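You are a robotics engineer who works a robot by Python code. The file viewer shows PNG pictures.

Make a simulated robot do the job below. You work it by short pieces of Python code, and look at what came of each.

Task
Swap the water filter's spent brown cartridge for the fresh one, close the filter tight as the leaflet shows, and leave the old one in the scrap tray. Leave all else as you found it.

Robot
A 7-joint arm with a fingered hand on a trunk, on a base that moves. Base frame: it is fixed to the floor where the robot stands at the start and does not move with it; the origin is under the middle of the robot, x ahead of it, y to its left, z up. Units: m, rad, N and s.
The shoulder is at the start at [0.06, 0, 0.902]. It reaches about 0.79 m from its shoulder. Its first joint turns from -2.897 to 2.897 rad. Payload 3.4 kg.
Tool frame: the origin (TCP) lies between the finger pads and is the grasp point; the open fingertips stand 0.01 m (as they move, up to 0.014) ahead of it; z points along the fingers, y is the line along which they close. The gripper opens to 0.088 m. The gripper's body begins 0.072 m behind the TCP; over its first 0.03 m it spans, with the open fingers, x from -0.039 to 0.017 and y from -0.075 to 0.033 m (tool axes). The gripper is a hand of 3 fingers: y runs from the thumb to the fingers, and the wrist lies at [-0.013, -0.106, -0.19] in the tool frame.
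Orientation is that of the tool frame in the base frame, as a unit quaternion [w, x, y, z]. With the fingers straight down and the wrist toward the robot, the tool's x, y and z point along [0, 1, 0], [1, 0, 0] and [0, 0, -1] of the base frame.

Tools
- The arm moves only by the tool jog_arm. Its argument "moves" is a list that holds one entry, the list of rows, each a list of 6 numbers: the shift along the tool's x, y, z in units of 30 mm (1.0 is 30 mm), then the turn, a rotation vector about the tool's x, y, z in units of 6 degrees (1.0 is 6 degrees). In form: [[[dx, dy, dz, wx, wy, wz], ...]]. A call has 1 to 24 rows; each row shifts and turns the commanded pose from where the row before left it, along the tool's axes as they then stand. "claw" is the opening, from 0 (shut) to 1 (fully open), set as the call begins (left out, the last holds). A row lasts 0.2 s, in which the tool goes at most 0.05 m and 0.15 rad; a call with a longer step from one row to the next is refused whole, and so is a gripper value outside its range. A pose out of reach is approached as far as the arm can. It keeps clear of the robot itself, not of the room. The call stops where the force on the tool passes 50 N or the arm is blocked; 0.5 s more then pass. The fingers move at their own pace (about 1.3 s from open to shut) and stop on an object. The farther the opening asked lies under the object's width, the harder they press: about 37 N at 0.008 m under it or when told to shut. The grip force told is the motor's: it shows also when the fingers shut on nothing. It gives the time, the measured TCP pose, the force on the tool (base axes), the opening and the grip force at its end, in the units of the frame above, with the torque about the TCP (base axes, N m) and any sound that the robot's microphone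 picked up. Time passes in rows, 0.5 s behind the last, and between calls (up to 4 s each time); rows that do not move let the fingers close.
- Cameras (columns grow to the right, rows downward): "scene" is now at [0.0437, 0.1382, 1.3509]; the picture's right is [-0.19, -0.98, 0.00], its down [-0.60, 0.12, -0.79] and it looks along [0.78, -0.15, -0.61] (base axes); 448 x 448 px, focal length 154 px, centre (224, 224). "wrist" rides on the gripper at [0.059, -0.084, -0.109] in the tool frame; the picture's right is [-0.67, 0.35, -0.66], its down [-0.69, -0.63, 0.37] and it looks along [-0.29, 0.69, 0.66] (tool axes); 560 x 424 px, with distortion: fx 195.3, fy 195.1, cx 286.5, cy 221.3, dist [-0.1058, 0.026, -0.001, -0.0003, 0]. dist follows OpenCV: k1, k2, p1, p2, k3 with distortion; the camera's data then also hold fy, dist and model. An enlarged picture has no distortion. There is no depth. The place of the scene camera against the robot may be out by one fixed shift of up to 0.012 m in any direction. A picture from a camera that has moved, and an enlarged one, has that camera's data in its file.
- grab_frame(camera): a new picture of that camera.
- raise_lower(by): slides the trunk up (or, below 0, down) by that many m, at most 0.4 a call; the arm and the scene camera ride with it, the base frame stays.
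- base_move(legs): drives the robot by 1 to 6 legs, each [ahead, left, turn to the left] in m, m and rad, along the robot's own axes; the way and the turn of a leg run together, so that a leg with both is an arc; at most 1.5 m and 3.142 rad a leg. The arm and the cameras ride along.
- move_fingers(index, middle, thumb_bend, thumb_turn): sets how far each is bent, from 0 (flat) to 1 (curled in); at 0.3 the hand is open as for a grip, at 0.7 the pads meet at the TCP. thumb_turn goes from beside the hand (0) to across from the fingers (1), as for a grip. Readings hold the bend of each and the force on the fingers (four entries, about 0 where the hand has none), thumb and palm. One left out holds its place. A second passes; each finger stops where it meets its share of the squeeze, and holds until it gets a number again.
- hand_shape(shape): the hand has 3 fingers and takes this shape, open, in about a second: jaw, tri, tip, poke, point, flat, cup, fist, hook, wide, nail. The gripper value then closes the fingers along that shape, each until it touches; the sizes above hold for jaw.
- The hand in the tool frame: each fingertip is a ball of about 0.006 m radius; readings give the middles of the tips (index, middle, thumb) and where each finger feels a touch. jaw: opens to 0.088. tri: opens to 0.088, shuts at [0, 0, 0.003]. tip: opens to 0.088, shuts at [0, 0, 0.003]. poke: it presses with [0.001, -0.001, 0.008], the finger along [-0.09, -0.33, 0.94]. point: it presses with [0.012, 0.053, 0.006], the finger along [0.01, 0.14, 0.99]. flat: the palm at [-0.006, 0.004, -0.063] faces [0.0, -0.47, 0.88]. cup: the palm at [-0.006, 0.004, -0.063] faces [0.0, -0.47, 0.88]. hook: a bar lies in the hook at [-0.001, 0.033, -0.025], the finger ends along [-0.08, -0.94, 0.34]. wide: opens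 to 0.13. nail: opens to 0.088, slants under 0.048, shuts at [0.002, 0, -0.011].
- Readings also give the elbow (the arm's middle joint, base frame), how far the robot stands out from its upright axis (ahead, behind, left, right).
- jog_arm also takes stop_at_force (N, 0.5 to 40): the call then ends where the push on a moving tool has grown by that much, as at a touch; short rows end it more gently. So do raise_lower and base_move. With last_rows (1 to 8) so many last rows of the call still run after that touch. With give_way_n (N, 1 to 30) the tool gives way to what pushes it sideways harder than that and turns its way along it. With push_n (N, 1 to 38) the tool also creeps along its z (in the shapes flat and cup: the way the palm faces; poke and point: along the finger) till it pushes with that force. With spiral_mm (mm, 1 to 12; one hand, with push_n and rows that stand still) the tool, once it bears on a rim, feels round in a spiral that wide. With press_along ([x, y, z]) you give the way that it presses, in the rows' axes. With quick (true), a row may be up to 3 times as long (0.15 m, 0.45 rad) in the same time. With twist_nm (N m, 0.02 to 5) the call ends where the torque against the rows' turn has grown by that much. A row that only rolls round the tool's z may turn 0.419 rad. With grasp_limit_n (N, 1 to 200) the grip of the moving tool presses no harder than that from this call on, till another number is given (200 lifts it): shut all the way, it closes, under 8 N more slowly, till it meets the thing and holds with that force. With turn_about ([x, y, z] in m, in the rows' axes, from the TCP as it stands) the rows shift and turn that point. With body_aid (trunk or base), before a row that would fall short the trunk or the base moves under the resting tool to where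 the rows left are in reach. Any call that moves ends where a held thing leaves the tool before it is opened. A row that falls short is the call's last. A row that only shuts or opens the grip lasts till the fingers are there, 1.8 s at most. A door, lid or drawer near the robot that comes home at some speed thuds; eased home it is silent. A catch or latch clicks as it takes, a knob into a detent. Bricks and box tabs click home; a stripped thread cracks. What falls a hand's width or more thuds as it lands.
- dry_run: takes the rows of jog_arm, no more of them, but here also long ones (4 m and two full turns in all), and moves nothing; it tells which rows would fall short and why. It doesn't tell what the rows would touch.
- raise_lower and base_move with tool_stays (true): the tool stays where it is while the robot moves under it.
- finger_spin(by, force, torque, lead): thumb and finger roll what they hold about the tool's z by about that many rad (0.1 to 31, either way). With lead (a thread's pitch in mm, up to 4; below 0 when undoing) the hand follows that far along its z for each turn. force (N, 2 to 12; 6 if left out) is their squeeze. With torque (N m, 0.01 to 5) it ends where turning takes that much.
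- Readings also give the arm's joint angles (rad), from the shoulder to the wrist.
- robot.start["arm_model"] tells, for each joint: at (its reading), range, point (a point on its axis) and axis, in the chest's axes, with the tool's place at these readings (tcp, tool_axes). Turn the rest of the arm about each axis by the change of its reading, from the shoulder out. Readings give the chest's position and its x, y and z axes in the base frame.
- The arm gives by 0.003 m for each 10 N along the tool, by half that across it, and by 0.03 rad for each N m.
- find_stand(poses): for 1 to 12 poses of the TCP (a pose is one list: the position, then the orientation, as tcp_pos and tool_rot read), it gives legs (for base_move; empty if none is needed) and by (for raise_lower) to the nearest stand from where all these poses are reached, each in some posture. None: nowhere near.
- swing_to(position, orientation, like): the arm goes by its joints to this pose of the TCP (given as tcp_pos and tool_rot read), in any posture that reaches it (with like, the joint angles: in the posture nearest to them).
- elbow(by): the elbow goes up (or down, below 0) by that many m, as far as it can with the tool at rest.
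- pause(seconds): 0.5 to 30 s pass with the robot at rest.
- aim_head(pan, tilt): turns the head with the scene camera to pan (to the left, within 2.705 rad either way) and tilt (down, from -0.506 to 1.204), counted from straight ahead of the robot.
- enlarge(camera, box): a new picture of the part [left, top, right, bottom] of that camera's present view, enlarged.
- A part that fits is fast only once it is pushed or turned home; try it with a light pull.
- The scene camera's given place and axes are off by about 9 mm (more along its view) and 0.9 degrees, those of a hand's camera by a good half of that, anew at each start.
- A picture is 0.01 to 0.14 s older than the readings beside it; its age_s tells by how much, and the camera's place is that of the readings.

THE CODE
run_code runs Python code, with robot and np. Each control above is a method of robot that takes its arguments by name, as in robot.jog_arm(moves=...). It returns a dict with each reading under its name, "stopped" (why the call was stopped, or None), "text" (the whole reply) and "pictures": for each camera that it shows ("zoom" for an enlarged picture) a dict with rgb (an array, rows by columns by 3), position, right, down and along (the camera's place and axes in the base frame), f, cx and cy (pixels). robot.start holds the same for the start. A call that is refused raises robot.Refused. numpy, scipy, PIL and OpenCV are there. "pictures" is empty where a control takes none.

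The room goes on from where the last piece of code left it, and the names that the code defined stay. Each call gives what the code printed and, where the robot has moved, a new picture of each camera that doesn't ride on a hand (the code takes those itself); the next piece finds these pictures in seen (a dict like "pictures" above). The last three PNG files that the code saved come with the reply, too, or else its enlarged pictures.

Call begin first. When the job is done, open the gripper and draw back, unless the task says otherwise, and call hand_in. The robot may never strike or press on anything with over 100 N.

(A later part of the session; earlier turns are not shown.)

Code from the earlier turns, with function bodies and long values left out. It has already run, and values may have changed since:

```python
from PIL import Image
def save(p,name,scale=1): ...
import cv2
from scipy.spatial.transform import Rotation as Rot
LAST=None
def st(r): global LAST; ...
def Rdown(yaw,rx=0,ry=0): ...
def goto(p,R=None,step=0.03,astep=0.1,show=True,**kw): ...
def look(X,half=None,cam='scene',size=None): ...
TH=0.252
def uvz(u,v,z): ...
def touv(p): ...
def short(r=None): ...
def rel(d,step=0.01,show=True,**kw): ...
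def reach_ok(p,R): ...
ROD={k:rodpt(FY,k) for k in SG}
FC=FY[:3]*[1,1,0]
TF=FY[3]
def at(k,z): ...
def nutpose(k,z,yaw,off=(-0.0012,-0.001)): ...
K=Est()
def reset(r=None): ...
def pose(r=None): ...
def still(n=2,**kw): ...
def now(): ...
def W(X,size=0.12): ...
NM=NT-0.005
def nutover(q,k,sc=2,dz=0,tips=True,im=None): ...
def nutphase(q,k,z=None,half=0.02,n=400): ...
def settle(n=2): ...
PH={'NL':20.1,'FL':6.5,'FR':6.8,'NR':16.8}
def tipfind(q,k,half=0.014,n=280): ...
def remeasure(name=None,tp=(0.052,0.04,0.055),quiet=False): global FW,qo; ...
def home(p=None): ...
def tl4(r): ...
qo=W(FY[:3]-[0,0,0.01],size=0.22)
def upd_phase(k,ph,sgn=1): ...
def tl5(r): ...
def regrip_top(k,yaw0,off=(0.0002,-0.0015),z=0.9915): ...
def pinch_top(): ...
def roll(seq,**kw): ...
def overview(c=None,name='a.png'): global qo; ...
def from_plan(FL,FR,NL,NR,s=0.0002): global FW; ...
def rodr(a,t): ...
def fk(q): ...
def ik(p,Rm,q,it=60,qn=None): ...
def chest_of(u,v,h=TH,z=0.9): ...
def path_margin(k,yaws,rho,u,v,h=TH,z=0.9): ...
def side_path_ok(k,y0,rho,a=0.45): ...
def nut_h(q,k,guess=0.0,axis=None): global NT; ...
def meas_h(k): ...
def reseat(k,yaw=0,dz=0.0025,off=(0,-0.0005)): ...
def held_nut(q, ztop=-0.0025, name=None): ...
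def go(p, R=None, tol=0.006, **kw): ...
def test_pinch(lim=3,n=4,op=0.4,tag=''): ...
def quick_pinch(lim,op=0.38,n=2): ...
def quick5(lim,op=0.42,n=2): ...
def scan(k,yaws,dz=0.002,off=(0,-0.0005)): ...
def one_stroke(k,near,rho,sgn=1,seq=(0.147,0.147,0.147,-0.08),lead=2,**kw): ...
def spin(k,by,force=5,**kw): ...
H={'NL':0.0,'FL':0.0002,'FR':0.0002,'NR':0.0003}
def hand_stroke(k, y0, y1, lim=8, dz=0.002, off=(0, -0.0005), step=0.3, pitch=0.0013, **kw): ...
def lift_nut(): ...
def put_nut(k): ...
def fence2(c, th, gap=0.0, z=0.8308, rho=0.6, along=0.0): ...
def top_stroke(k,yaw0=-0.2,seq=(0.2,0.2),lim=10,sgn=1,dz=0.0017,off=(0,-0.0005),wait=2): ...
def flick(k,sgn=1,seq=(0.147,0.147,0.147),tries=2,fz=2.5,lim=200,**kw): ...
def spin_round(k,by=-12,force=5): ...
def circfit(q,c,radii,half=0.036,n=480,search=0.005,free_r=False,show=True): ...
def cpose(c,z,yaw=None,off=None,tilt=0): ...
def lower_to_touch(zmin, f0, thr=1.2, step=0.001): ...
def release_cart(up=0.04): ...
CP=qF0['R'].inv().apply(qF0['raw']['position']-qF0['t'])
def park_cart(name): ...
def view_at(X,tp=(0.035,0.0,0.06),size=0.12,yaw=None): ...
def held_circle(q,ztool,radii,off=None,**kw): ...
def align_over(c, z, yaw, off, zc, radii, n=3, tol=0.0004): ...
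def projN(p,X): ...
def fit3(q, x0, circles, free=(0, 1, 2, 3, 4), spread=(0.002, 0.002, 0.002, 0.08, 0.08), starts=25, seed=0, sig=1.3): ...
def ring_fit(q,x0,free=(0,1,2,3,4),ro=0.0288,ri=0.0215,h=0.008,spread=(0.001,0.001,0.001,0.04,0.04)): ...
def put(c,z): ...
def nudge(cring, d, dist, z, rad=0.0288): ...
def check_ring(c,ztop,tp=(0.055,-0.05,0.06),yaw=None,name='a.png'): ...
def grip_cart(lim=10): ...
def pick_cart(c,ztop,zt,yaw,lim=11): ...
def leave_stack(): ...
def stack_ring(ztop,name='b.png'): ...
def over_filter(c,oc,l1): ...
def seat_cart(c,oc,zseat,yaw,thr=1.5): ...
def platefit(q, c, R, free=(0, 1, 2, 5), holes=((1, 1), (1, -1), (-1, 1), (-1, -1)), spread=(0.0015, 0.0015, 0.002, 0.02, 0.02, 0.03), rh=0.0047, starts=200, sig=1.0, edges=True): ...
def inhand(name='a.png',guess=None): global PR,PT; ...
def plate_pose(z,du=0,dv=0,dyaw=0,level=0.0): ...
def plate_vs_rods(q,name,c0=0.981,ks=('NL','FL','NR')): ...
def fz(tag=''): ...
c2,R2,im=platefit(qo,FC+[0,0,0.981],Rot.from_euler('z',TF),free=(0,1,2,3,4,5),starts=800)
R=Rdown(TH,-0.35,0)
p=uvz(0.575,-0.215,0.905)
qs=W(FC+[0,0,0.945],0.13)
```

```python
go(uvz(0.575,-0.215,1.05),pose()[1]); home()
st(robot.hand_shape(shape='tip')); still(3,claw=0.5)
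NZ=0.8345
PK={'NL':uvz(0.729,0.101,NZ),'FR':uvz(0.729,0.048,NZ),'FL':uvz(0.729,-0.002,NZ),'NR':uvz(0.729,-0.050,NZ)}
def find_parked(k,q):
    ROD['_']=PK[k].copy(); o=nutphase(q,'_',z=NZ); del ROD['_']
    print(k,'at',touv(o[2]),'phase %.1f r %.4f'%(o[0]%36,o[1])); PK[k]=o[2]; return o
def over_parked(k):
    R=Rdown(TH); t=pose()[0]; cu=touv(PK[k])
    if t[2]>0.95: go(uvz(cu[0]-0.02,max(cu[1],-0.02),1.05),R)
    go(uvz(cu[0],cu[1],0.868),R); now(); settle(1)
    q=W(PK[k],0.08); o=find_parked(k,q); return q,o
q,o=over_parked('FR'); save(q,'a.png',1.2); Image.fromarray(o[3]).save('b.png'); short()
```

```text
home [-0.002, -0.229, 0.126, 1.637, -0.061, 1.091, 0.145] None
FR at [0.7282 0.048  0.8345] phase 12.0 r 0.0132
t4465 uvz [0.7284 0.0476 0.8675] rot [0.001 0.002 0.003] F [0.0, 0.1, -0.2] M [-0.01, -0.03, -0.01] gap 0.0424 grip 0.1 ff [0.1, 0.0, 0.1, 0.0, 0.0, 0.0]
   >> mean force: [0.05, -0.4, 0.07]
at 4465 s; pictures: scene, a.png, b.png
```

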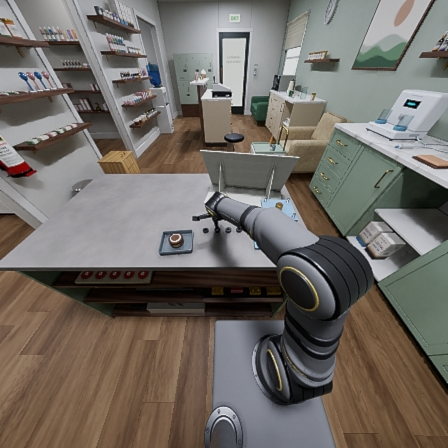

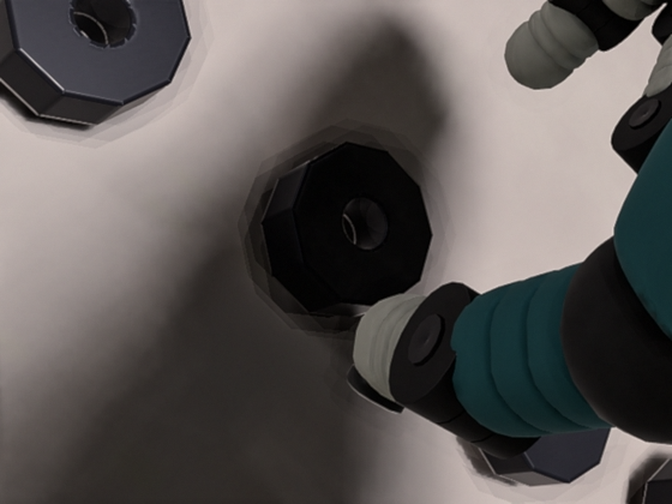

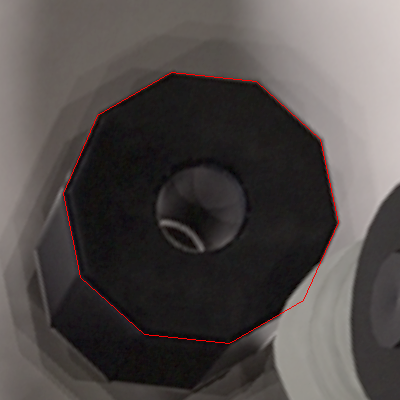

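```python
def grab_parked(k,o):
    yaw=np.radians((o[0]+18+18)%36-18); R=Rdown(TH+yaw); p=PK[k]*[1,1,0]+[0,0,0.8325]-R.apply([0,-0.0008,0])
    go(p+[0,0,0.012],R); r=go(p,R,step=0.004,stop_at_force=3); now(); go(p,R); now(); short()
    K.fixedgrip=False; tl4(still(2,claw=0,grasp_limit_n=7))
    for i in range(2): r=rel([0,0,0.008],step=0.004,show=False); tl4(r)
    rel([0,0,0.025],show=False); now()
    q=W(pose()[0],0.07); l,im=held_nut(q); return q,l,im
q,l,im=grab_parked('FR',o); Image.fromarray(im).save('b.png'); save(q,'a.png',1.2)
```

```text
t4469 uvz [0.7292 0.048  0.8325] rot [0.    0.    0.104] F [-0.3, -0.5, -1.2] M [0.01, 0.0, -0.04] gap 0.0424 grip 0.1 ff [0.1, 0.1, 0.0, 0.1, 0.1, 0.1]
   >> mean force: [0.07, -0.25, 0.42]
Ft [-0.1  0.2 -0. ] Mz 0.02 grip 6.2 [5.7, 0.0, 5.6] tips [[0.0, 17.0, 3.0], [0.0, -18.0, 2.0]] touch [[-0.0, 14.0, 3.0], [-0.0, -12.0, 1.0]]  
Ft [-0.7  0.2 -0.1] Mz 0.0 grip 6.8 [5.7, 0.0, 5.7] tips [[0.0, 17.0, 3.0], [0.0, -18.0, 2.0]] touch [[-0.0, 14.0, 3.0], [-1.0, -13.0, 2.0]]  
Ft [-0.5  0.  -0.1] Mz -0.03 grip 7.2 [5.7, 0.0, 5.7] tips [[0.0, 17.0, 3.0], [0.0, -18.0, 2.0]] touch [[-0.0, 13.0, 4.0], [-0.0, -14.0, 3.0]]  
held nut top in tool [-2.3  2.5 -0.2] in plane [-1.   0.6 -2.5] r 0.0131
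at 4474 s; pictures: scene, b.png, a.png
```

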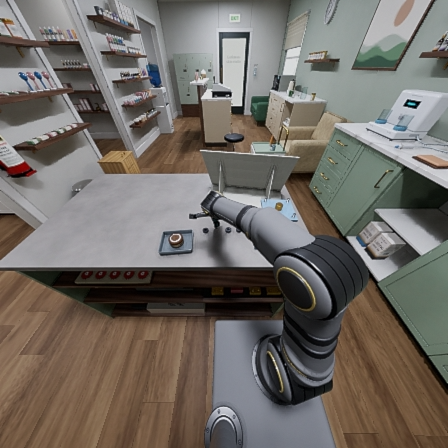

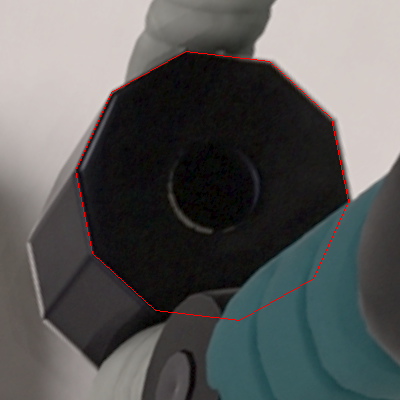

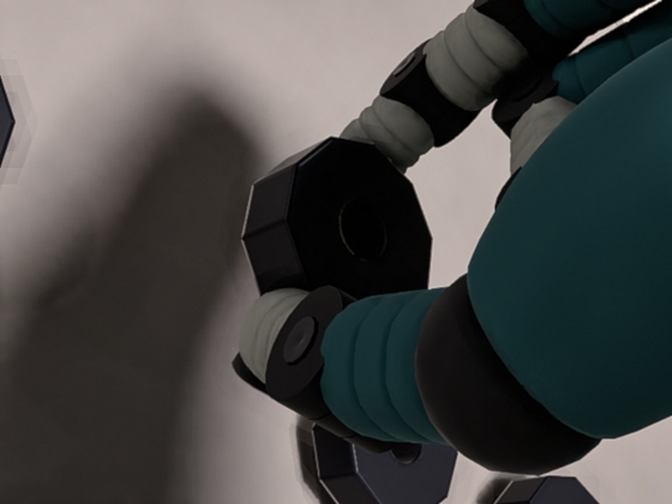

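```python
def hover_nut(k,yaw=0.0,off=(0,-0.0006),z=1.03):
    t,R=pose(); cu=touv(t)
    if t[2]<1.0: go(uvz(cu[0]-0.02,max(cu[1],-0.03),1.05),Rdown(TH+yaw),step=0.025)
    p,R=nutpose(k,1.05,yaw,off=off); go(p,R,step=0.025)
    p,R=nutpose(k,z,yaw,off=off); go(p,R); now(); settle(1)
    q=W(at(k,1.01),0.08); X,im=tipfind(q,k,half=0.008,n=160); l,im2=held_nut(q,-0.004)
    print('rod in tool',(q['R'].inv().apply(X-q['t'])*1000).round(1),'vs model',(touv(X-ROD[k])*1000).round(1)[:2]); tl4(LAST)
    return q,X,im,im2
q,X,im,im2=hover_nut('FR'); save(q,'a.png',1.2); Image.fromarray(np.hstack([cv2.resize(im,(400,400)),im2])).save('b.png')
```

```text
held nut top in tool [-0.2 -0.7 -3.1] in plane [ 0.3 -1.5 -4. ] r 0.0132
rod in tool [ 1.4 -0.7 31.8] vs model [0.4 1. ]
Ft [ 0.2 -0.   0.2] Mz 0.03 grip 7.3 [5.3, 0.0, 5.5] tips [[0.0, 17.0, 3.0], [1.0, -17.0, 2.0]] touch [[-0.0, 14.0, 4.0], [1.0, -12.0, 2.0]]
at 4482 s; pictures: scene, a.png, b.png
```

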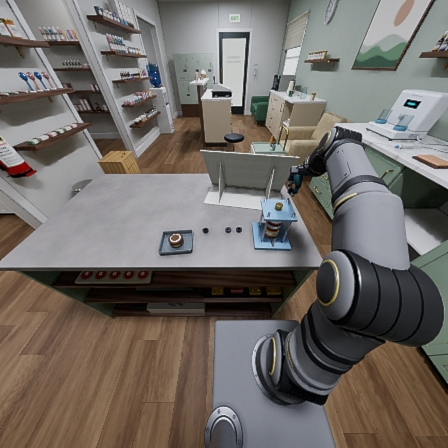

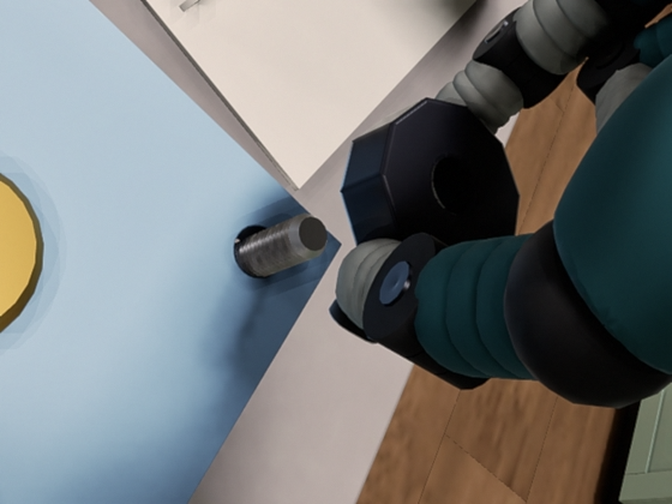

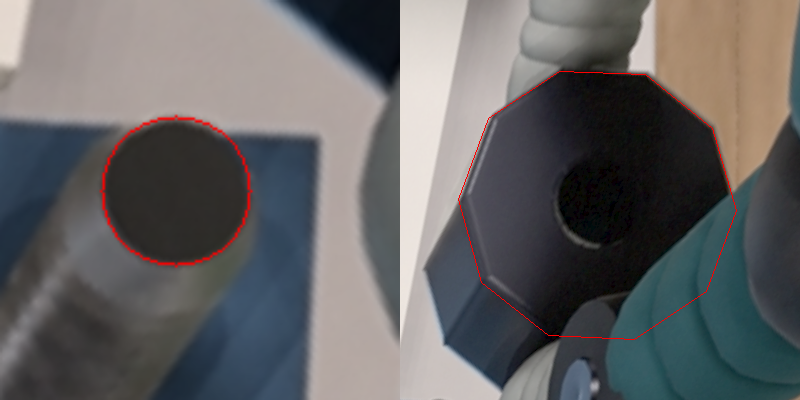

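```python
def drop_on(k,q,X,l=(-0.0001,-0.0007),zmin=0.9945):
    R=q['R']; e=R.inv().apply(X-q['t'])-[l[0],l[1],0]; e[2]=0
    t=pose()[0]+R.apply(e*0.85); t[2]=1.0145; go(t,pose()[1],step=0.005); now()
    t=pose()[0]; r=goto([t[0],t[1],zmin],pose()[1],step=0.001,stop_at_force=2.0,show=False); print('stopped at',touv(np.array(r['tcp_pos'])),bool(r['stopped'])); tl4(r)
    now(); tl4(LAST); q2=W(pose()[0],0.07); l2,im=held_nut(q2,-0.0035); print('nut top z %.4f'%(LAST['tcp_pos'][2]-l2[2]))
    return q2,im
q2,im=drop_on('FR',q,X); save(q2,'a.png',1.2); Image.fromarray(im).save('b.png')
```

```text
stopped at [ 0.7352 -0.2233  0.9976] True
Ft [-0.1  0.5 -1.5] Mz 0.0 grip 7.1 [6.0, 0.0, 6.2] tips [[0.0, 17.0, 3.0], [-1.0, -18.0, 1.0]] touch [[-1.0, 14.0, 4.0], [-0.0, -13.0, 2.0]] stopped in row 21: the force on the tool changed by as much as was asked; the commanded pose now lies on the row's line, as far along as the tool got 
Ft [-0.1 -1.3 -0.8] Mz 0.04 grip 7.0 [5.5, 0.1, 6.8] tips [[0.0, 17.0, 3.0], [-1.0, -18.0, 1.0]] touch [[-0.0, 13.0, 3.0], [-0.0, -14.0, 2.0]]  
held nut top in tool [-0.6 -1.2 -3.7] in plane [-0.8 -1.  -3.5] r 0.0134
nut top z 1.0014
at 4489 s; pictures: scene, a.png, b.png
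```

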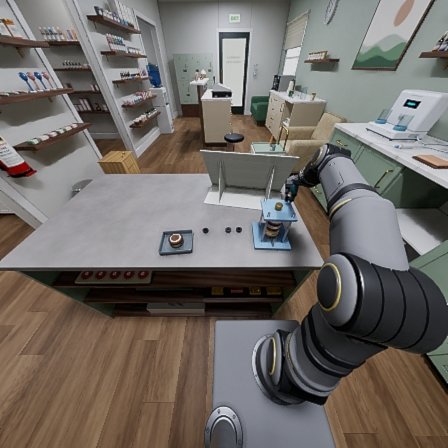

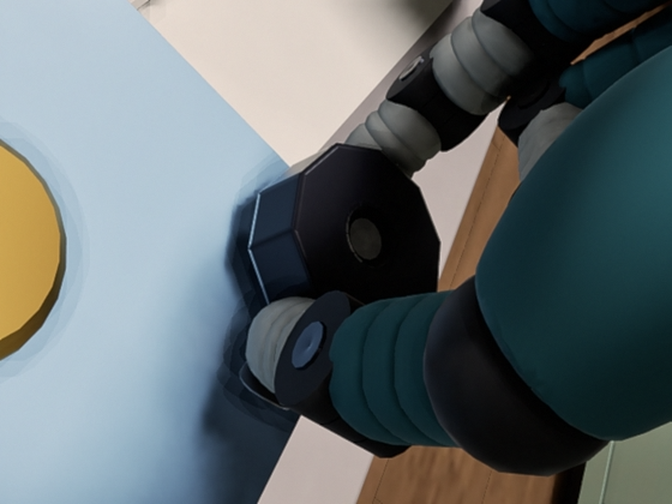

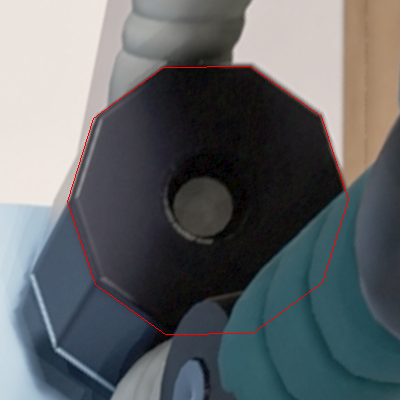

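```python
H['FR']=0.0052
def spin_down(k,by=12,force=5,**kw):
    r=spin(k,by,force=force,**kw); print([l for l in r['text'].split('\n') if not l.startswith(('time_s','tcp','tool_rot','ft_','moment','finger_g','finger_f','finger forces','fingertips','shape','bend','elbow','trunk','robot x','stands','chest','head','joint'))])
    K.fixedgrip=True
    H[k]=max(H[k]-0.00125*r['fingers rolled']/6.283,0)
    reseat(k,dz=0.002); q=W(at(k,NM+H[k]),0.07); X=None
    if H[k]<0.003: X,_=tipfind(q,k,half=0.008,n=160); print('rod off',(touv(X-ROD[k])*1000).round(1)[:2])
    h=nut_h(q,k,H[k],X); H[k]=h[0]; PH[k]=(h[2][0]-np.degrees(TF-TH))%36; print('height %.4f phase %.1f'%(H[k],PH[k]))
    Image.fromarray(nutover(q,k,1.0,dz=H[k])).save('a.png'); Image.fromarray(h[2][3]).save('b.png'); return r
r=spin_down('FR',6.3)
```

```text
FR rolled 6.248 strokes 10 dt 20 dz -0.0017 wall 33 yaw -0.00 None 
['fingers rolled: 6.248', 'strokes: 10']
height 0.0022 phase 29.9
at 4513 s; pictures: scene, a.png, b.png
```

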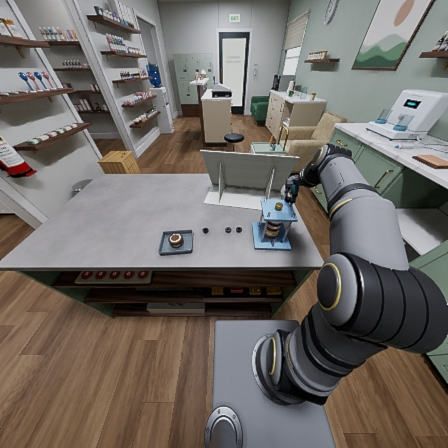

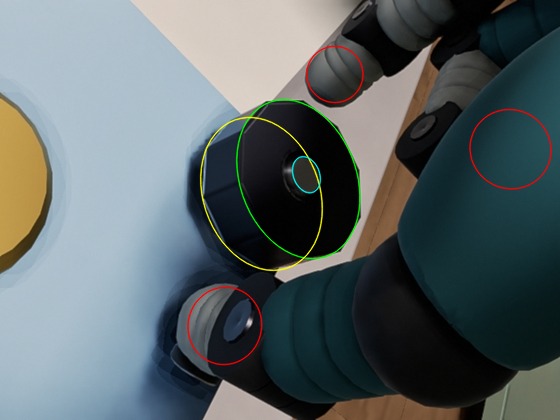

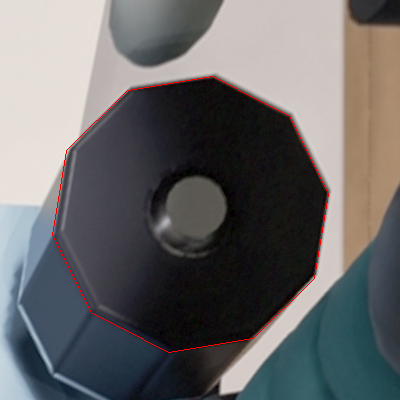

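```python
r=spin_down('FR',3.1)
```

```text
FR rolled 3.107 strokes 6 dt 15 dz 0.0001 wall 30 yaw -0.00 None 
['mean force: [0.32, -0.06, -0.06]', 'fingers rolled: 3.107', 'strokes: 6']
rod off [-0.3  0.2]
height 0.0015 phase 3.3
at 4532 s; pictures: scene, a.png, b.png
```

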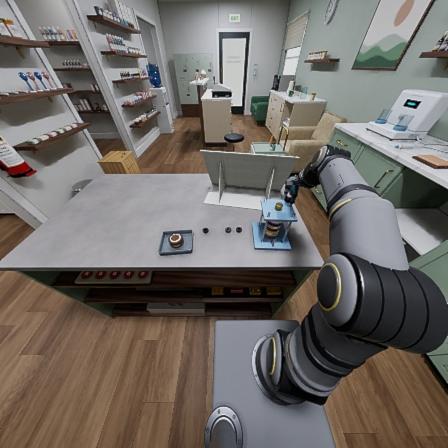

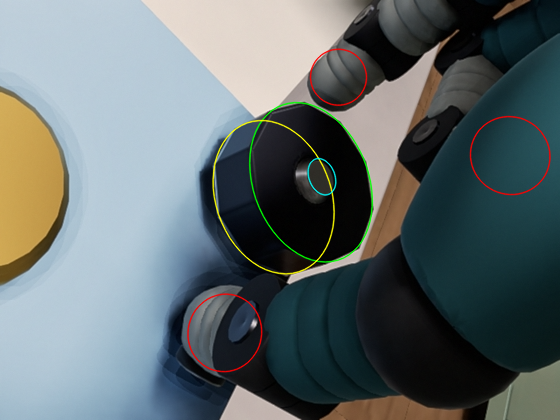

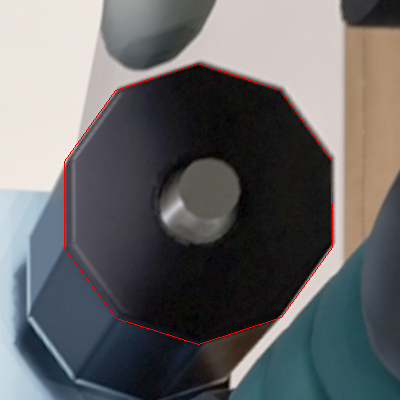

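```python
r=spin_down('FR',5.0)
rel([0,0,0.05],show=False)
q,o=over_parked('NL'); q,l,im=grab_parked('NL',o)
q,X,im,im2=hover_nut('NL'); save(q,'c.png',1.2); Image.fromarray(np.hstack([cv2.resize(im,(400,400)),im2])).save('b.png')
```

```text
FR rolled 4.957 strokes 9 dt 22 dz -0.0003 wall 49 yaw -0.00 None 
['mean force: [0.49, -0.31, 0.5]', 'fingers rolled: 4.957', 'strokes: 9']
rod off [1.2 0. ]
height 0.0002 phase 3.4
NL at [0.7274 0.1018 0.8345] phase 13.5 r 0.0132
t4570 uvz [0.7282 0.1017 0.8325] rot [-0.     0.     0.079] F [0.5, -1.1, 0.7] M [0.01, -0.03, -0.03] gap 0.0434 grip 0.0 ff [0.1, 0.0, 0.0, 0.1, 0.0, 0.0]
   >> mean force: [0.12, 0.17, 0.3]
Ft [ 0.   0.1 -0.1] Mz 0.03 grip 7.1 [6.2, 0.0, 6.2] tips [[-0.0, 18.0, 3.0], [-0.0, -16.0, 2.0]] touch [[0.0, 15.0, 3.0], [0.0, -13.0, 2.0]]  
Ft [ 0.9 -0.9  0.6] Mz 0.02 grip 6.7 [6.3, 0.1, 6.2] tips [[-0.0, 18.0, 3.0], [-0.0, -16.0, 2.0]] touch [[0.0, 14.0, 3.0], [-0.0, -13.0, 2.0]]  
Ft [-0.4  0.1  0.2] Mz -0.01 grip 7.0 [6.4, 0.1, 6.3] tips [[-0.0, 18.0, 3.0], [-0.0, -16.0, 2.0]] touch [[0.0, 14.0, 3.0], [-0.0, -13.0, 2.0]]  
held nut top in tool [-1.6  3.4  1.3] in plane [ 0.6  0.2 -2.5] r 0.0129
held nut top in tool [-0.6  1.2 -0.2] in plane [ 1.5 -2.  -4. ] r 0.0129
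rod in tool [-1.6 -1.2 30.6] vs model [-0.6 -0.4]
Ft [ 0.3 -0.  -0.2] Mz -0.03 grip 7.1 [5.9, 0.0, 5.9] tips [[0.0, 17.0, 3.0], [0.0, -18.0, 4.0]] touch [[0.0, 13.0, 3.0], [1.0, -13.0, 3.0]]
at 4584 s; pictures: scene, a.png, c.png, b.png
```

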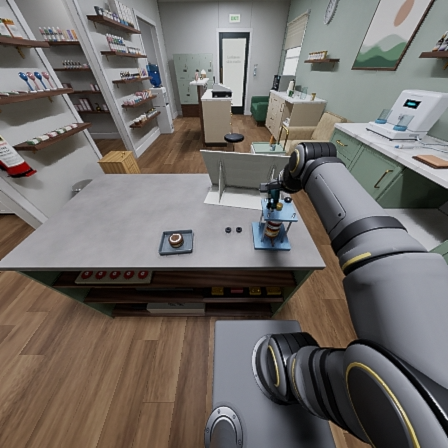

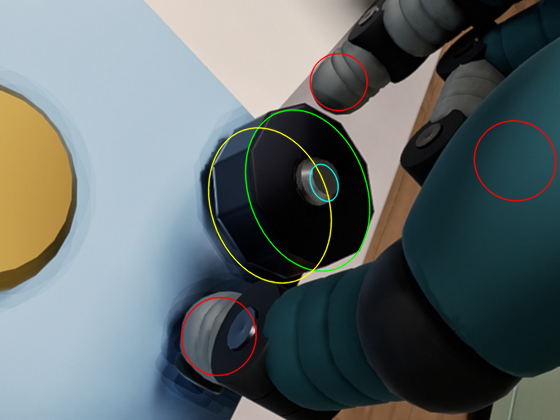

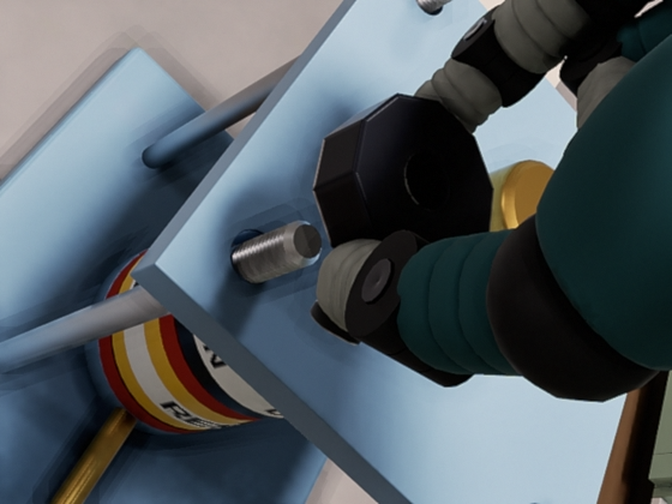

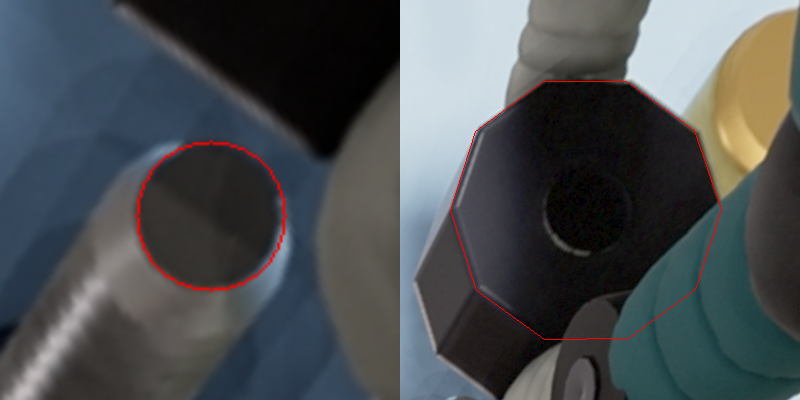

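```python
q2,im=drop_on('NL',q,X,l=(0.0004,-0.0007)); save(q2,'a.png',1.2); Image.fromarray(im).save('b.png')
```

```text
stopped at [ 0.6556 -0.1377  0.9985] True
Ft [ 0.2 -1.  -0.4] Mz 0.01 grip 6.3 [5.5, 0.1, 6.8] tips [[0.0, 17.0, 3.0], [1.0, -18.0, 2.0]] touch [[0.0, 14.0, 3.0], [1.0, -14.0, 3.0]] stopped in row 19: the force on the tool changed by as much as was asked; the commanded pose now lies on the row's line, as far along as the tool got 
Ft [ 1.  -1.5 -0.2] Mz 0.05 grip 7.5 [5.5, 0.1, 6.9] tips [[0.0, 17.0, 3.0], [1.0, -18.0, 2.0]] touch [[0.0, 14.0, 3.0], [1.0, -14.0, 3.0]]  
held nut top in tool [ 1.1 -1.3 -2.1] in plane [ 1.9 -2.5 -3.5] r 0.0132
nut top z 1.0006
at 4591 s; pictures: scene, a.png, b.png
```

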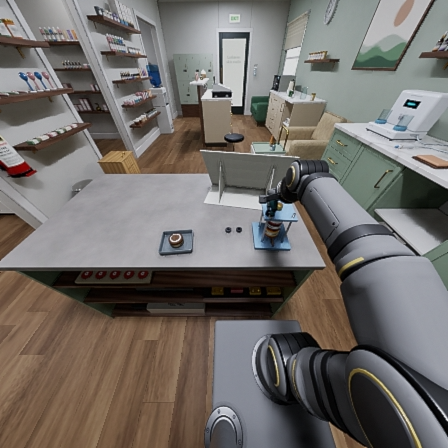

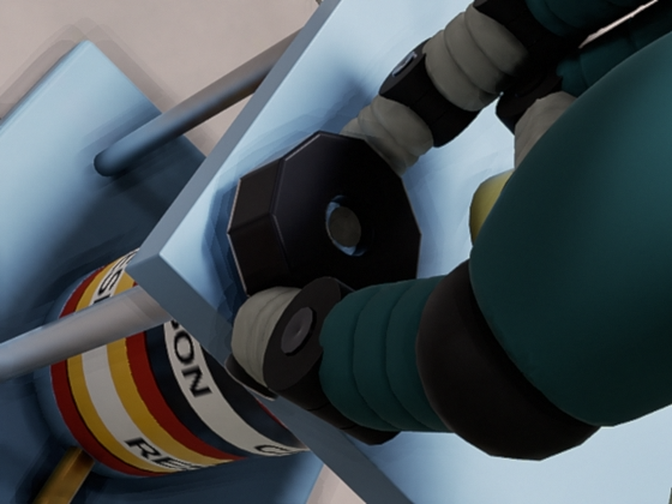

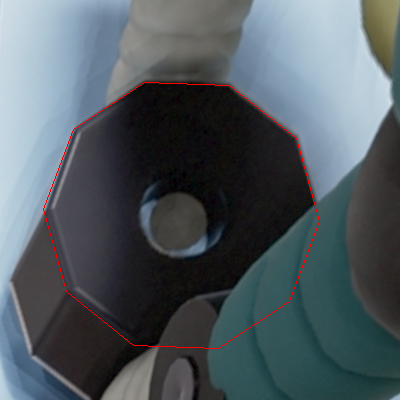

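```python
H['NL']=0.0048
r=spin_down('NL',6.3)
if 0.002<H['NL']<0.0042: r=spin_down('NL',min(12,(H['NL']-0.0008)/0.00125*6.283))
```

```text
NL rolled 6.318 strokes 11 dt 22 dz -0.0010 wall 48 yaw -0.00 None 
['fingers rolled: 6.318', 'strokes: 11']
height 0.0020 phase 29.3
at 4617 s; pictures: scene, a.png, b.png
```

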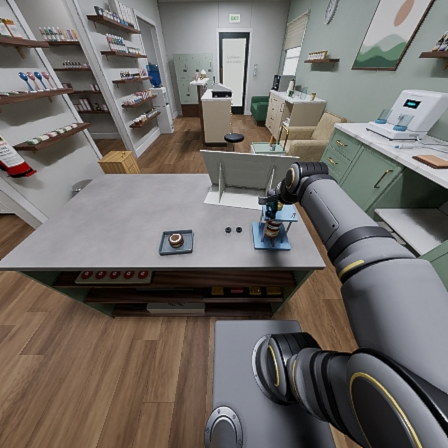

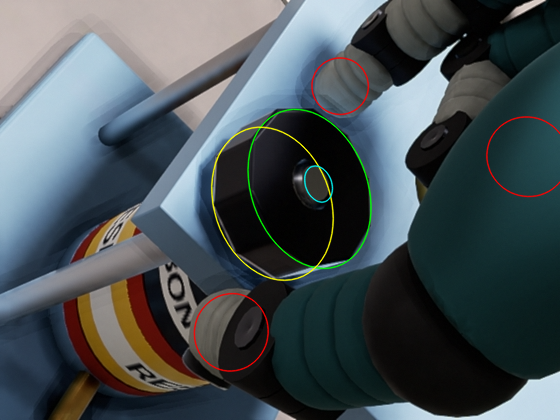

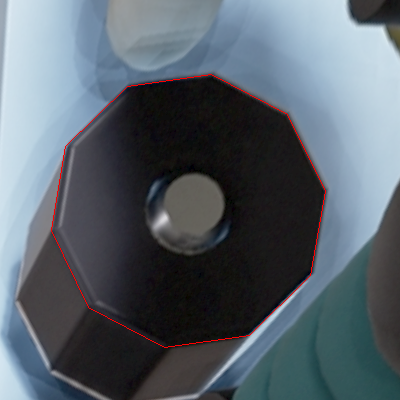

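```python
r=spin_down('NL',7.8)
rel([0,0,0.05],show=False)
q,o=over_parked('FL'); q,l,im=grab_parked('FL',o)
q,X,im,im2=hover_nut('FL'); save(q,'c.png',1.2); Image.fromarray(np.hstack([cv2.resize(im,(400,400)),im2])).save('b.png')
```

```text
NL rolled 7.784 strokes 13 dt 29 dz -0.0018 wall 63 yaw -0.00 None 
['mean force: [0.05, -0.03, 0.1]', 'fingers rolled: 7.784', 'strokes: 13']
rod off [0.8 0.2]
height 0.0003 phase 33.5
FL at [ 0.7286 -0.0013  0.8345] phase 34.2 r 0.0132
t4662 uvz [ 0.729  -0.0009  0.8327] rot [-0.     0.    -0.283] F [-0.3, -0.1, -0.4] M [-0.03, -0.01, 0.02] gap 0.0416 grip 0.1 ff [0.0, 0.0, 0.0, 0.0, 0.1, 0.0]
   >> mean force: [-0.36, 0.04, 0.0]
Ft [-0.1  0.   0. ] Mz -0.01 grip 7.1 [7.4, 0.0, 7.3] tips [[0.0, 18.0, 4.0], [0.0, -18.0, 3.0]] touch [[-0.0, 14.0, 3.0], [1.0, -14.0, 3.0]]  
Ft [-0.6 -0.4 -0.5] Mz -0.01 grip 6.9 [7.2, 0.1, 7.2] tips [[0.0, 17.0, 3.0], [0.0, -18.0, 3.0]] touch [[-0.0, 14.0, 3.0], [1.0, -14.0, 4.0]]  
Ft [ 0.5  0.2 -0.5] Mz 0.03 grip 6.6 [7.2, 0.1, 7.1] tips [[0.0, 17.0, 3.0], [0.0, -18.0, 3.0]] touch [[-1.0, 14.0, 3.0], [1.0, -14.0, 3.0]]  
held nut top in tool [-1.4  1.4 -0.2] in plane [-0.1 -0.5 -2.5] r 0.0131
held nut top in tool [ 0.3 -0.7 -2.3] in plane [ 1.3 -2.2 -4. ] r 0.0131
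rod in tool [-0.3 -2.2 31.8] vs model [-1.2 -0.1]
Ft [ 0.2 -0.2  0.3] Mz -0.02 grip 6.6 [7.6, 0.0, 7.5] tips [[0.0, 17.0, 3.0], [1.0, -18.0, 3.0]] touch [[-0.0, 14.0, 3.0], [1.0, -14.0, 3.0]]
at 4675 s; pictures: scene, a.png, c.png, b.png
```

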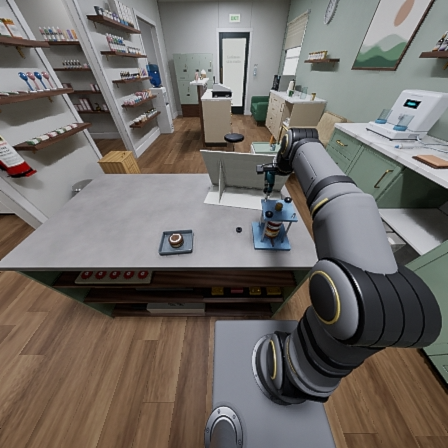

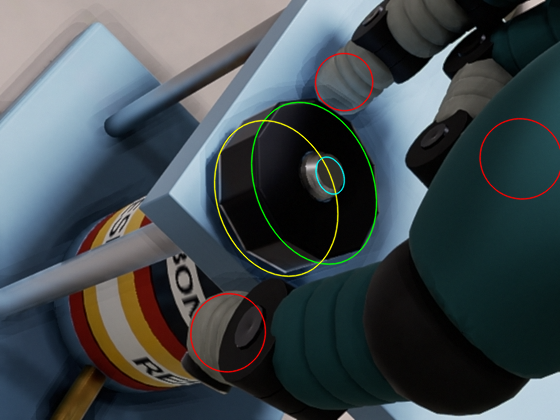

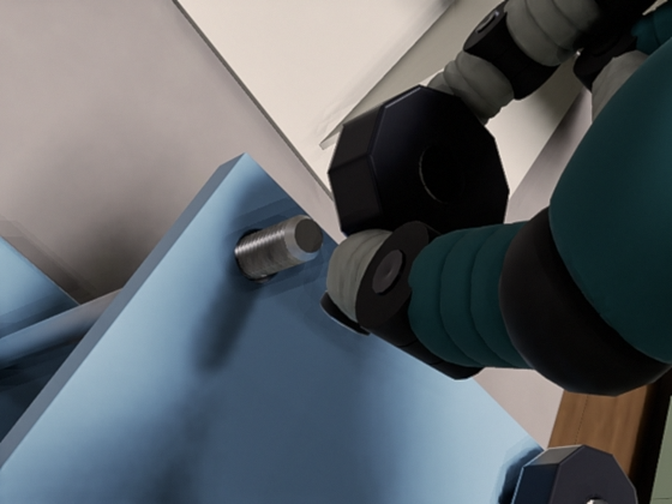

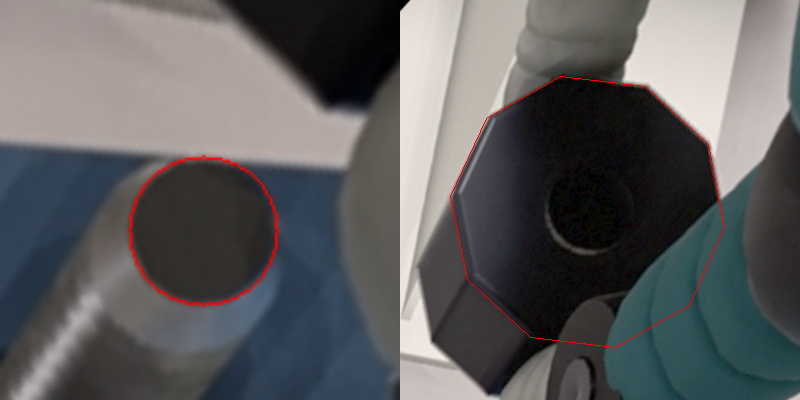

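```python
q2,im=drop_on('FL',q,X,l=(0.0,-0.0008)); save(q2,'a.png',1.2); Image.fromarray(im).save('b.png')
```

```text
stopped at [ 0.7393 -0.1403  0.9977] True
Ft [ 0.9 -0.1  0.1] Mz -0.02 grip 7.1 [8.0, 0.0, 7.2] tips [[0.0, 17.0, 3.0], [-0.0, -18.0, 2.0]] touch [[-1.0, 14.0, 3.0], [2.0, -12.0, 4.0]] stopped in row 19: the force on the tool changed by as much as was asked; the commanded pose now lies on the row's line, as far along as the tool got 
Ft [1.8 0.6 0.5] Mz -0.01 grip 7.0 [8.2, 0.1, 7.1] tips [[0.0, 17.0, 3.0], [-0.0, -18.0, 2.0]] touch [[-1.0, 14.0, 3.0], [0.0, -12.0, 3.0]]  
held nut top in tool [ 0.5 -0.6 -2.5] in plane [ 1.1 -1.5 -3.5] r 0.0132
nut top z 1.0002
at 4681 s; pictures: scene, a.png, b.png
```

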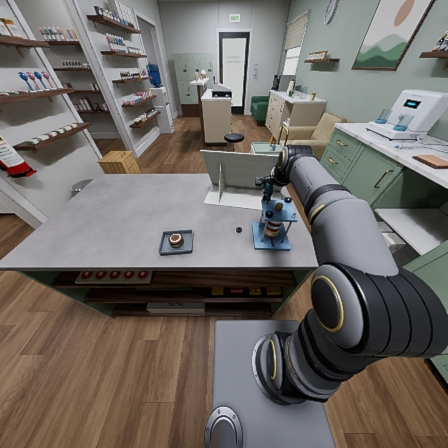

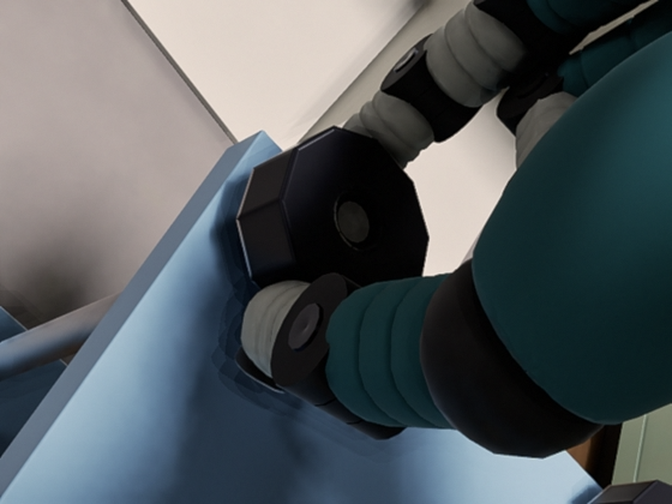

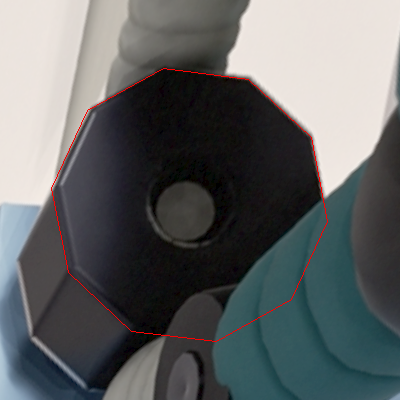

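```python
H['FL']=0.0048
r=spin_down('FL',6.3)
```

```text
FL rolled 6.248 strokes 10 dt 20 dz -0.0005 wall 51 yaw -0.00 None 
['fingers rolled: 6.248', 'strokes: 10']
height 0.0032 phase 14.5
at 4705 s; pictures: scene, a.png, b.png
```

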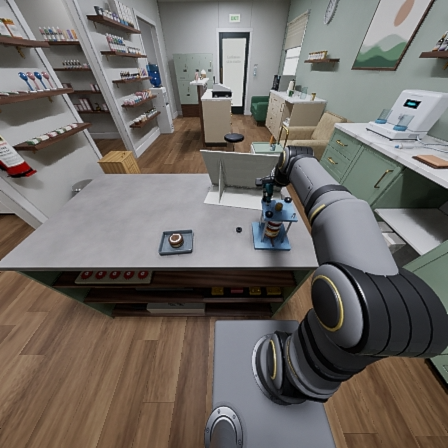

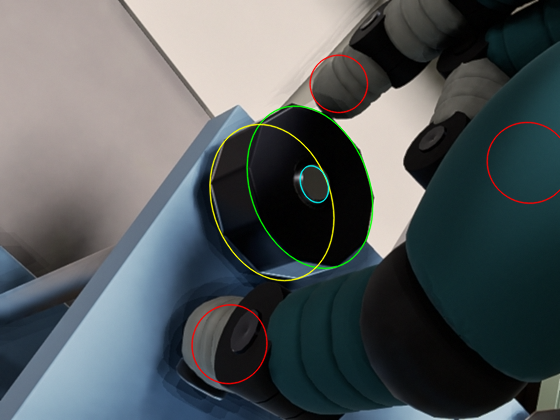

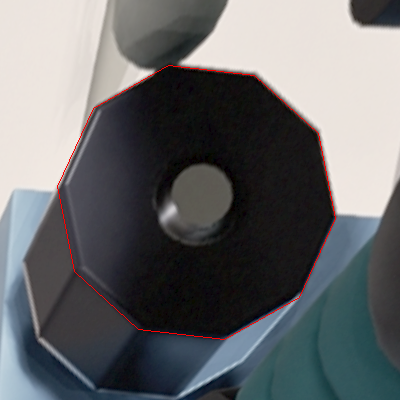

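```python
H['FL']=0.0023
r=spin_down('FL',7.8)
rel([0,0,0.05],show=False)
q,o=over_parked('NR'); q,l,im=grab_parked('NR',o)
q,X,im,im2=hover_nut('NR'); save(q,'c.png',1.2); Image.fromarray(np.hstack([cv2.resize(im,(400,400)),im2])).save('b.png')
```

```text
FL rolled 7.819 strokes 13 dt 28 dz -0.0021 wall 74 yaw 0.01 None 
['mean force: [0.95, -0.41, -0.01]', 'fingers rolled: 7.819', 'strokes: 13']
rod off [0.5 0.1]
height 0.0003 phase 7.3
NR at [ 0.7305 -0.0501  0.8345] phase 6.2 r 0.0133
t4749 uvz [ 0.7313 -0.0503  0.8325] rot [0.    0.    0.206] F [-0.5, 0.2, 0.4] M [-0.01, 0.0, -0.05] gap 0.0433 grip 0.0 ff [0.0, 0.0, 0.1, 0.0, 0.0, 0.0]
   >> mean force: [0.42, -0.15, 0.29]
Ft [ 0.   0.2 -0.2] Mz 0.02 grip 6.7 [5.7, 0.0, 5.7] tips [[-0.0, 16.0, 3.0], [0.0, -18.0, 4.0]] touch [[1.0, 12.0, 4.0], [1.0, -15.0, 3.0]]  
Ft [0.8 0.1 0.5] Mz -0.01 grip 7.3 [5.9, 0.0, 5.9] tips [[1.0, 16.0, 4.0], [0.0, -18.0, 4.0]] touch [[1.0, 12.0, 4.0], [1.0, -16.0, 3.0]]  
Ft [ 1.2 -0.1  0.5] Mz 0.0 grip 6.3 [5.9, 0.0, 5.8] tips [[1.0, 16.0, 4.0], [0.0, -18.0, 4.0]] touch [[0.0, 12.0, 4.0], [1.0, -15.0, 3.0]]  
held nut top in tool [ 2.6 -0.4 -1.5] in plane [ 3.1 -1.2 -2.5] r 0.0132
held nut top in tool [ 2.4 -2.4 -5.1] in plane [ 1.8 -1.5 -4. ] r 0.0135
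rod in tool [-0.2 -2.1 31.2] vs model [-0.9  0.2]
Ft [ 0.3 -0.1 -0. ] Mz 0.02 grip 6.9 [6.3, 0.0, 6.2] tips [[-0.0, 15.0, 4.0], [0.0, -19.0, 2.0]] touch [[1.0, 12.0, 4.0], [1.0, -15.0, 2.0]]
at 4763 s; pictures: scene, a.png, c.png, b.png
```

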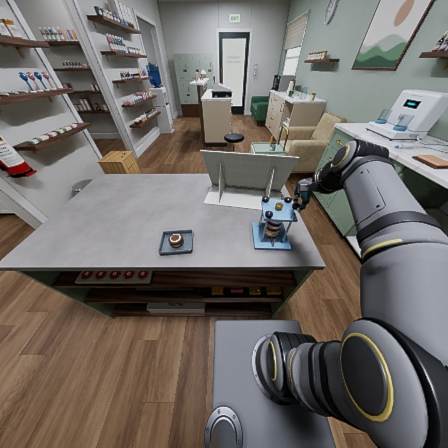

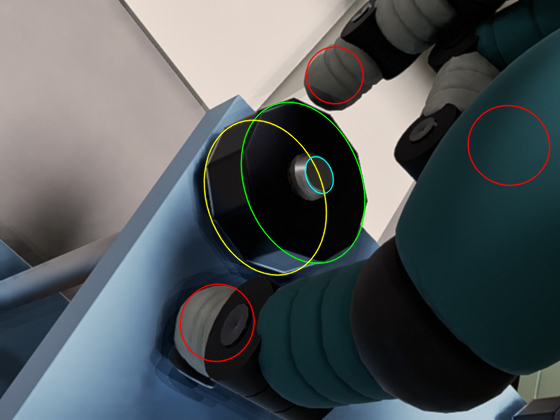

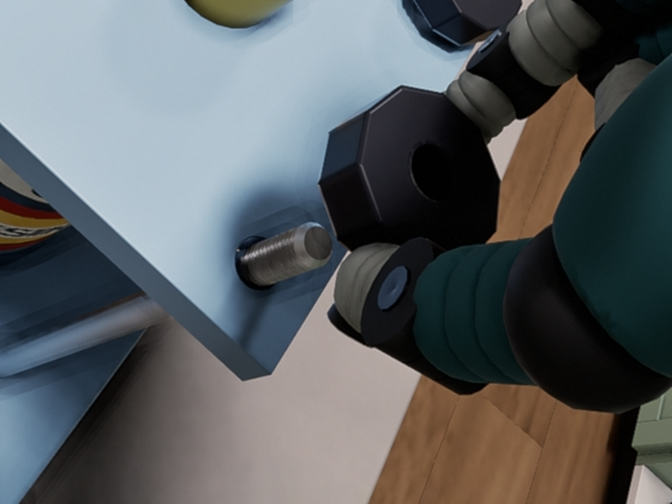

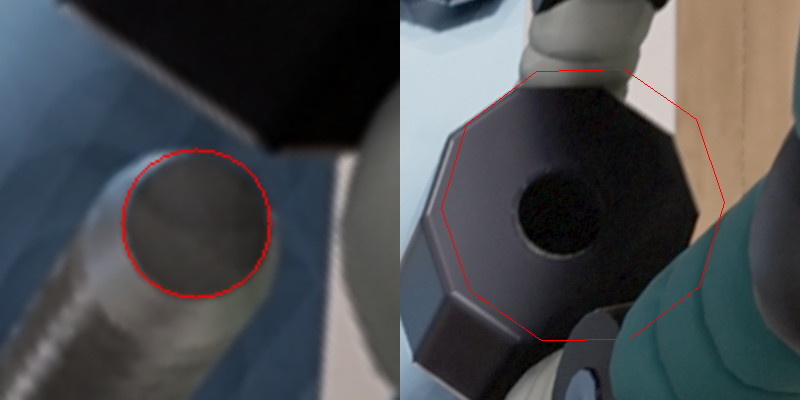

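```python
def held_nut2(q,x0):
    t,R=q['t'],q['R']; c=t+R.apply(x0); ROD['_']=c.copy()
    o=nutphase(q,'_',z=c[2]); del ROD['_']
    P=np.array(q['position']); X=P+(o[2]-P)*0.01315/o[1]
    l=R.inv().apply(X-t); print('held nut top in tool',(l*1000).round(1),'in plane',(R.inv().apply(o[2]-t)*1000).round(1),'r %.4f'%o[1]); return l,o[3]
l,im=held_nut2(q,[0.0035,-0.002,-0.0035]); Image.fromarray(im).save('b.png')
z=look(pose()[0],size=0.09); save(z,'a.png',2)
```

```text
held nut top in tool [ 4.6 -3.5 -4.8] in plane [ 3.9 -2.5 -3.5] r 0.0133
at 4763 s; pictures: b.png, a.png
```

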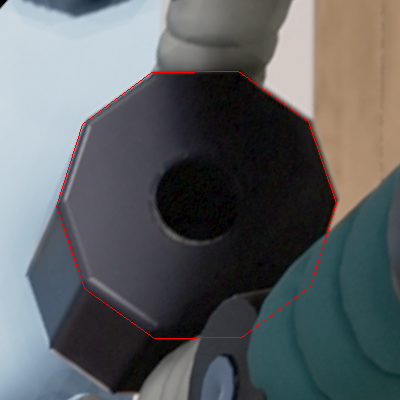

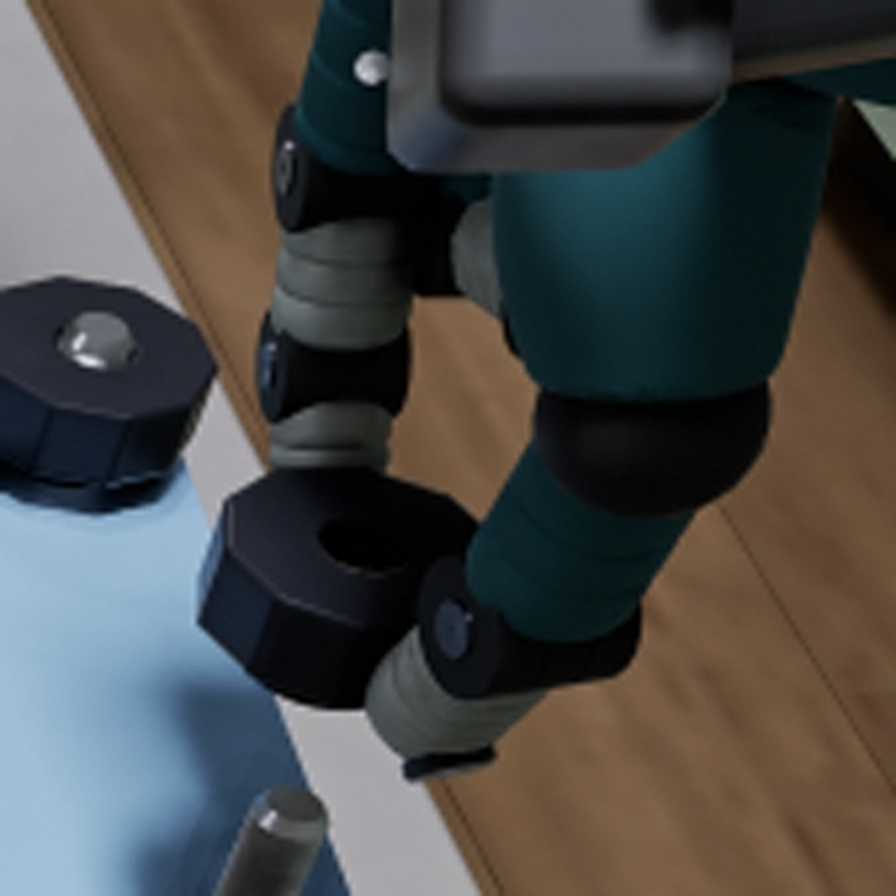

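```python
R=q['R']; e=R.inv().apply(X-q['t'])-[0.0036,-0.0018,0]; e[2]=0
t=pose()[0]+R.apply(e); go(t,pose()[1],step=0.003); now(); settle(1)
q=W(at('NR',1.01),0.08); X,im=tipfind(q,'NR',half=0.008,n=160); l,im2=held_nut2(q,[0.0035,-0.002,-0.0035]); print('rod in tool',(q['R'].inv().apply(X-q['t'])*1000).round(1)); tl4(LAST)
save(q,'c.png',1.2); Image.fromarray(np.hstack([cv2.resize(im,(400,400)),im2])).save('b.png')
```

```text
held nut top in tool [ 3.  -1.2 -1.9] in plane [ 3.8 -2.5 -3.5] r 0.0130
rod in tool [ 4.  -1.8 31.2]
Ft [-0.1  0.   0.2] Mz 0.02 grip 6.9 [6.0, 0.0, 5.9] tips [[-0.0, 15.0, 4.0], [0.0, -19.0, 4.0]] touch [[0.0, 12.0, 4.0], [1.0, -15.0, 3.0]]
at 4766 s; pictures: scene, c.png, b.png
```

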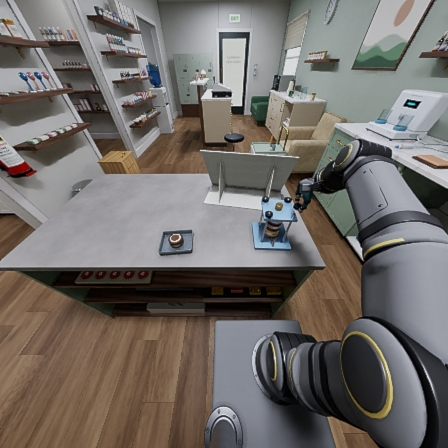

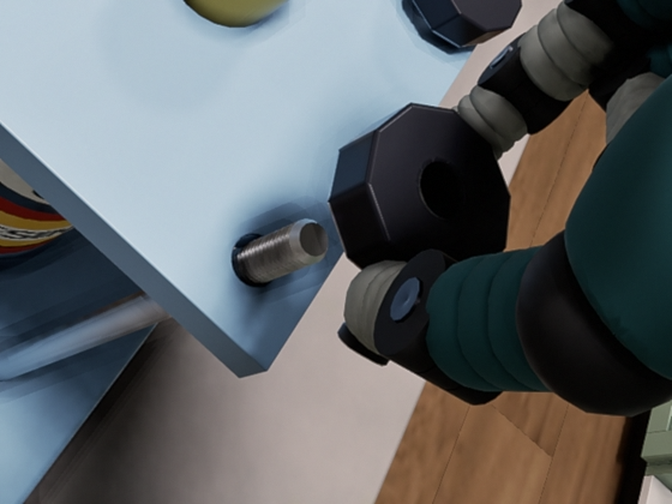

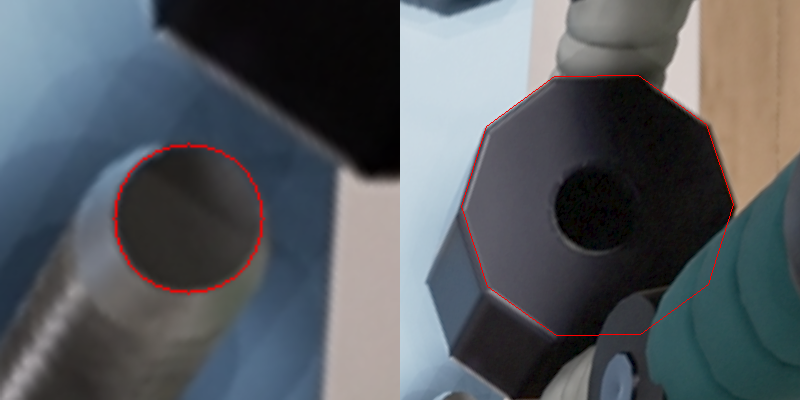

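```python
q2,im=drop_on('NR',q,X,l=(0.0036,-0.0018)); l,im=held_nut2(q2,[0.0035,-0.002,-0.0035]); save(q2,'a.png',1.2); Image.fromarray(im).save('b.png')
```

```text
stopped at [ 0.6521 -0.2227  0.9981] True
Ft [-1.7  2.3 -0.6] Mz -0.01 grip 7.1 [8.2, 0.0, 6.2] tips [[0.0, 15.0, 4.0], [0.0, -18.0, 2.0]] touch [[1.0, 14.0, 4.0], [0.0, -14.0, 2.0]] stopped in row 18: the force on the tool changed by as much as was asked; the commanded pose now lies on the row's line, as far along as the tool got 
Ft [-0.8  1.7 -0. ] Mz -0.04 grip 7.2 [8.1, 0.0, 6.3] tips [[0.0, 15.0, 4.0], [0.0, -18.0, 2.0]] touch [[1.0, 13.0, 4.0], [1.0, -14.0, 2.0]]  
held nut top in tool [ 3.2 -1.7 -3. ] in plane [ 3.5 -2.  -3.5] r 0.0133
nut top z 1.0012
held nut top in tool [ 4.  -2.9 -4.6] in plane [ 3.5 -2.  -3.5] r 0.0133
at 4772 s; pictures: scene, a.png, b.png
```

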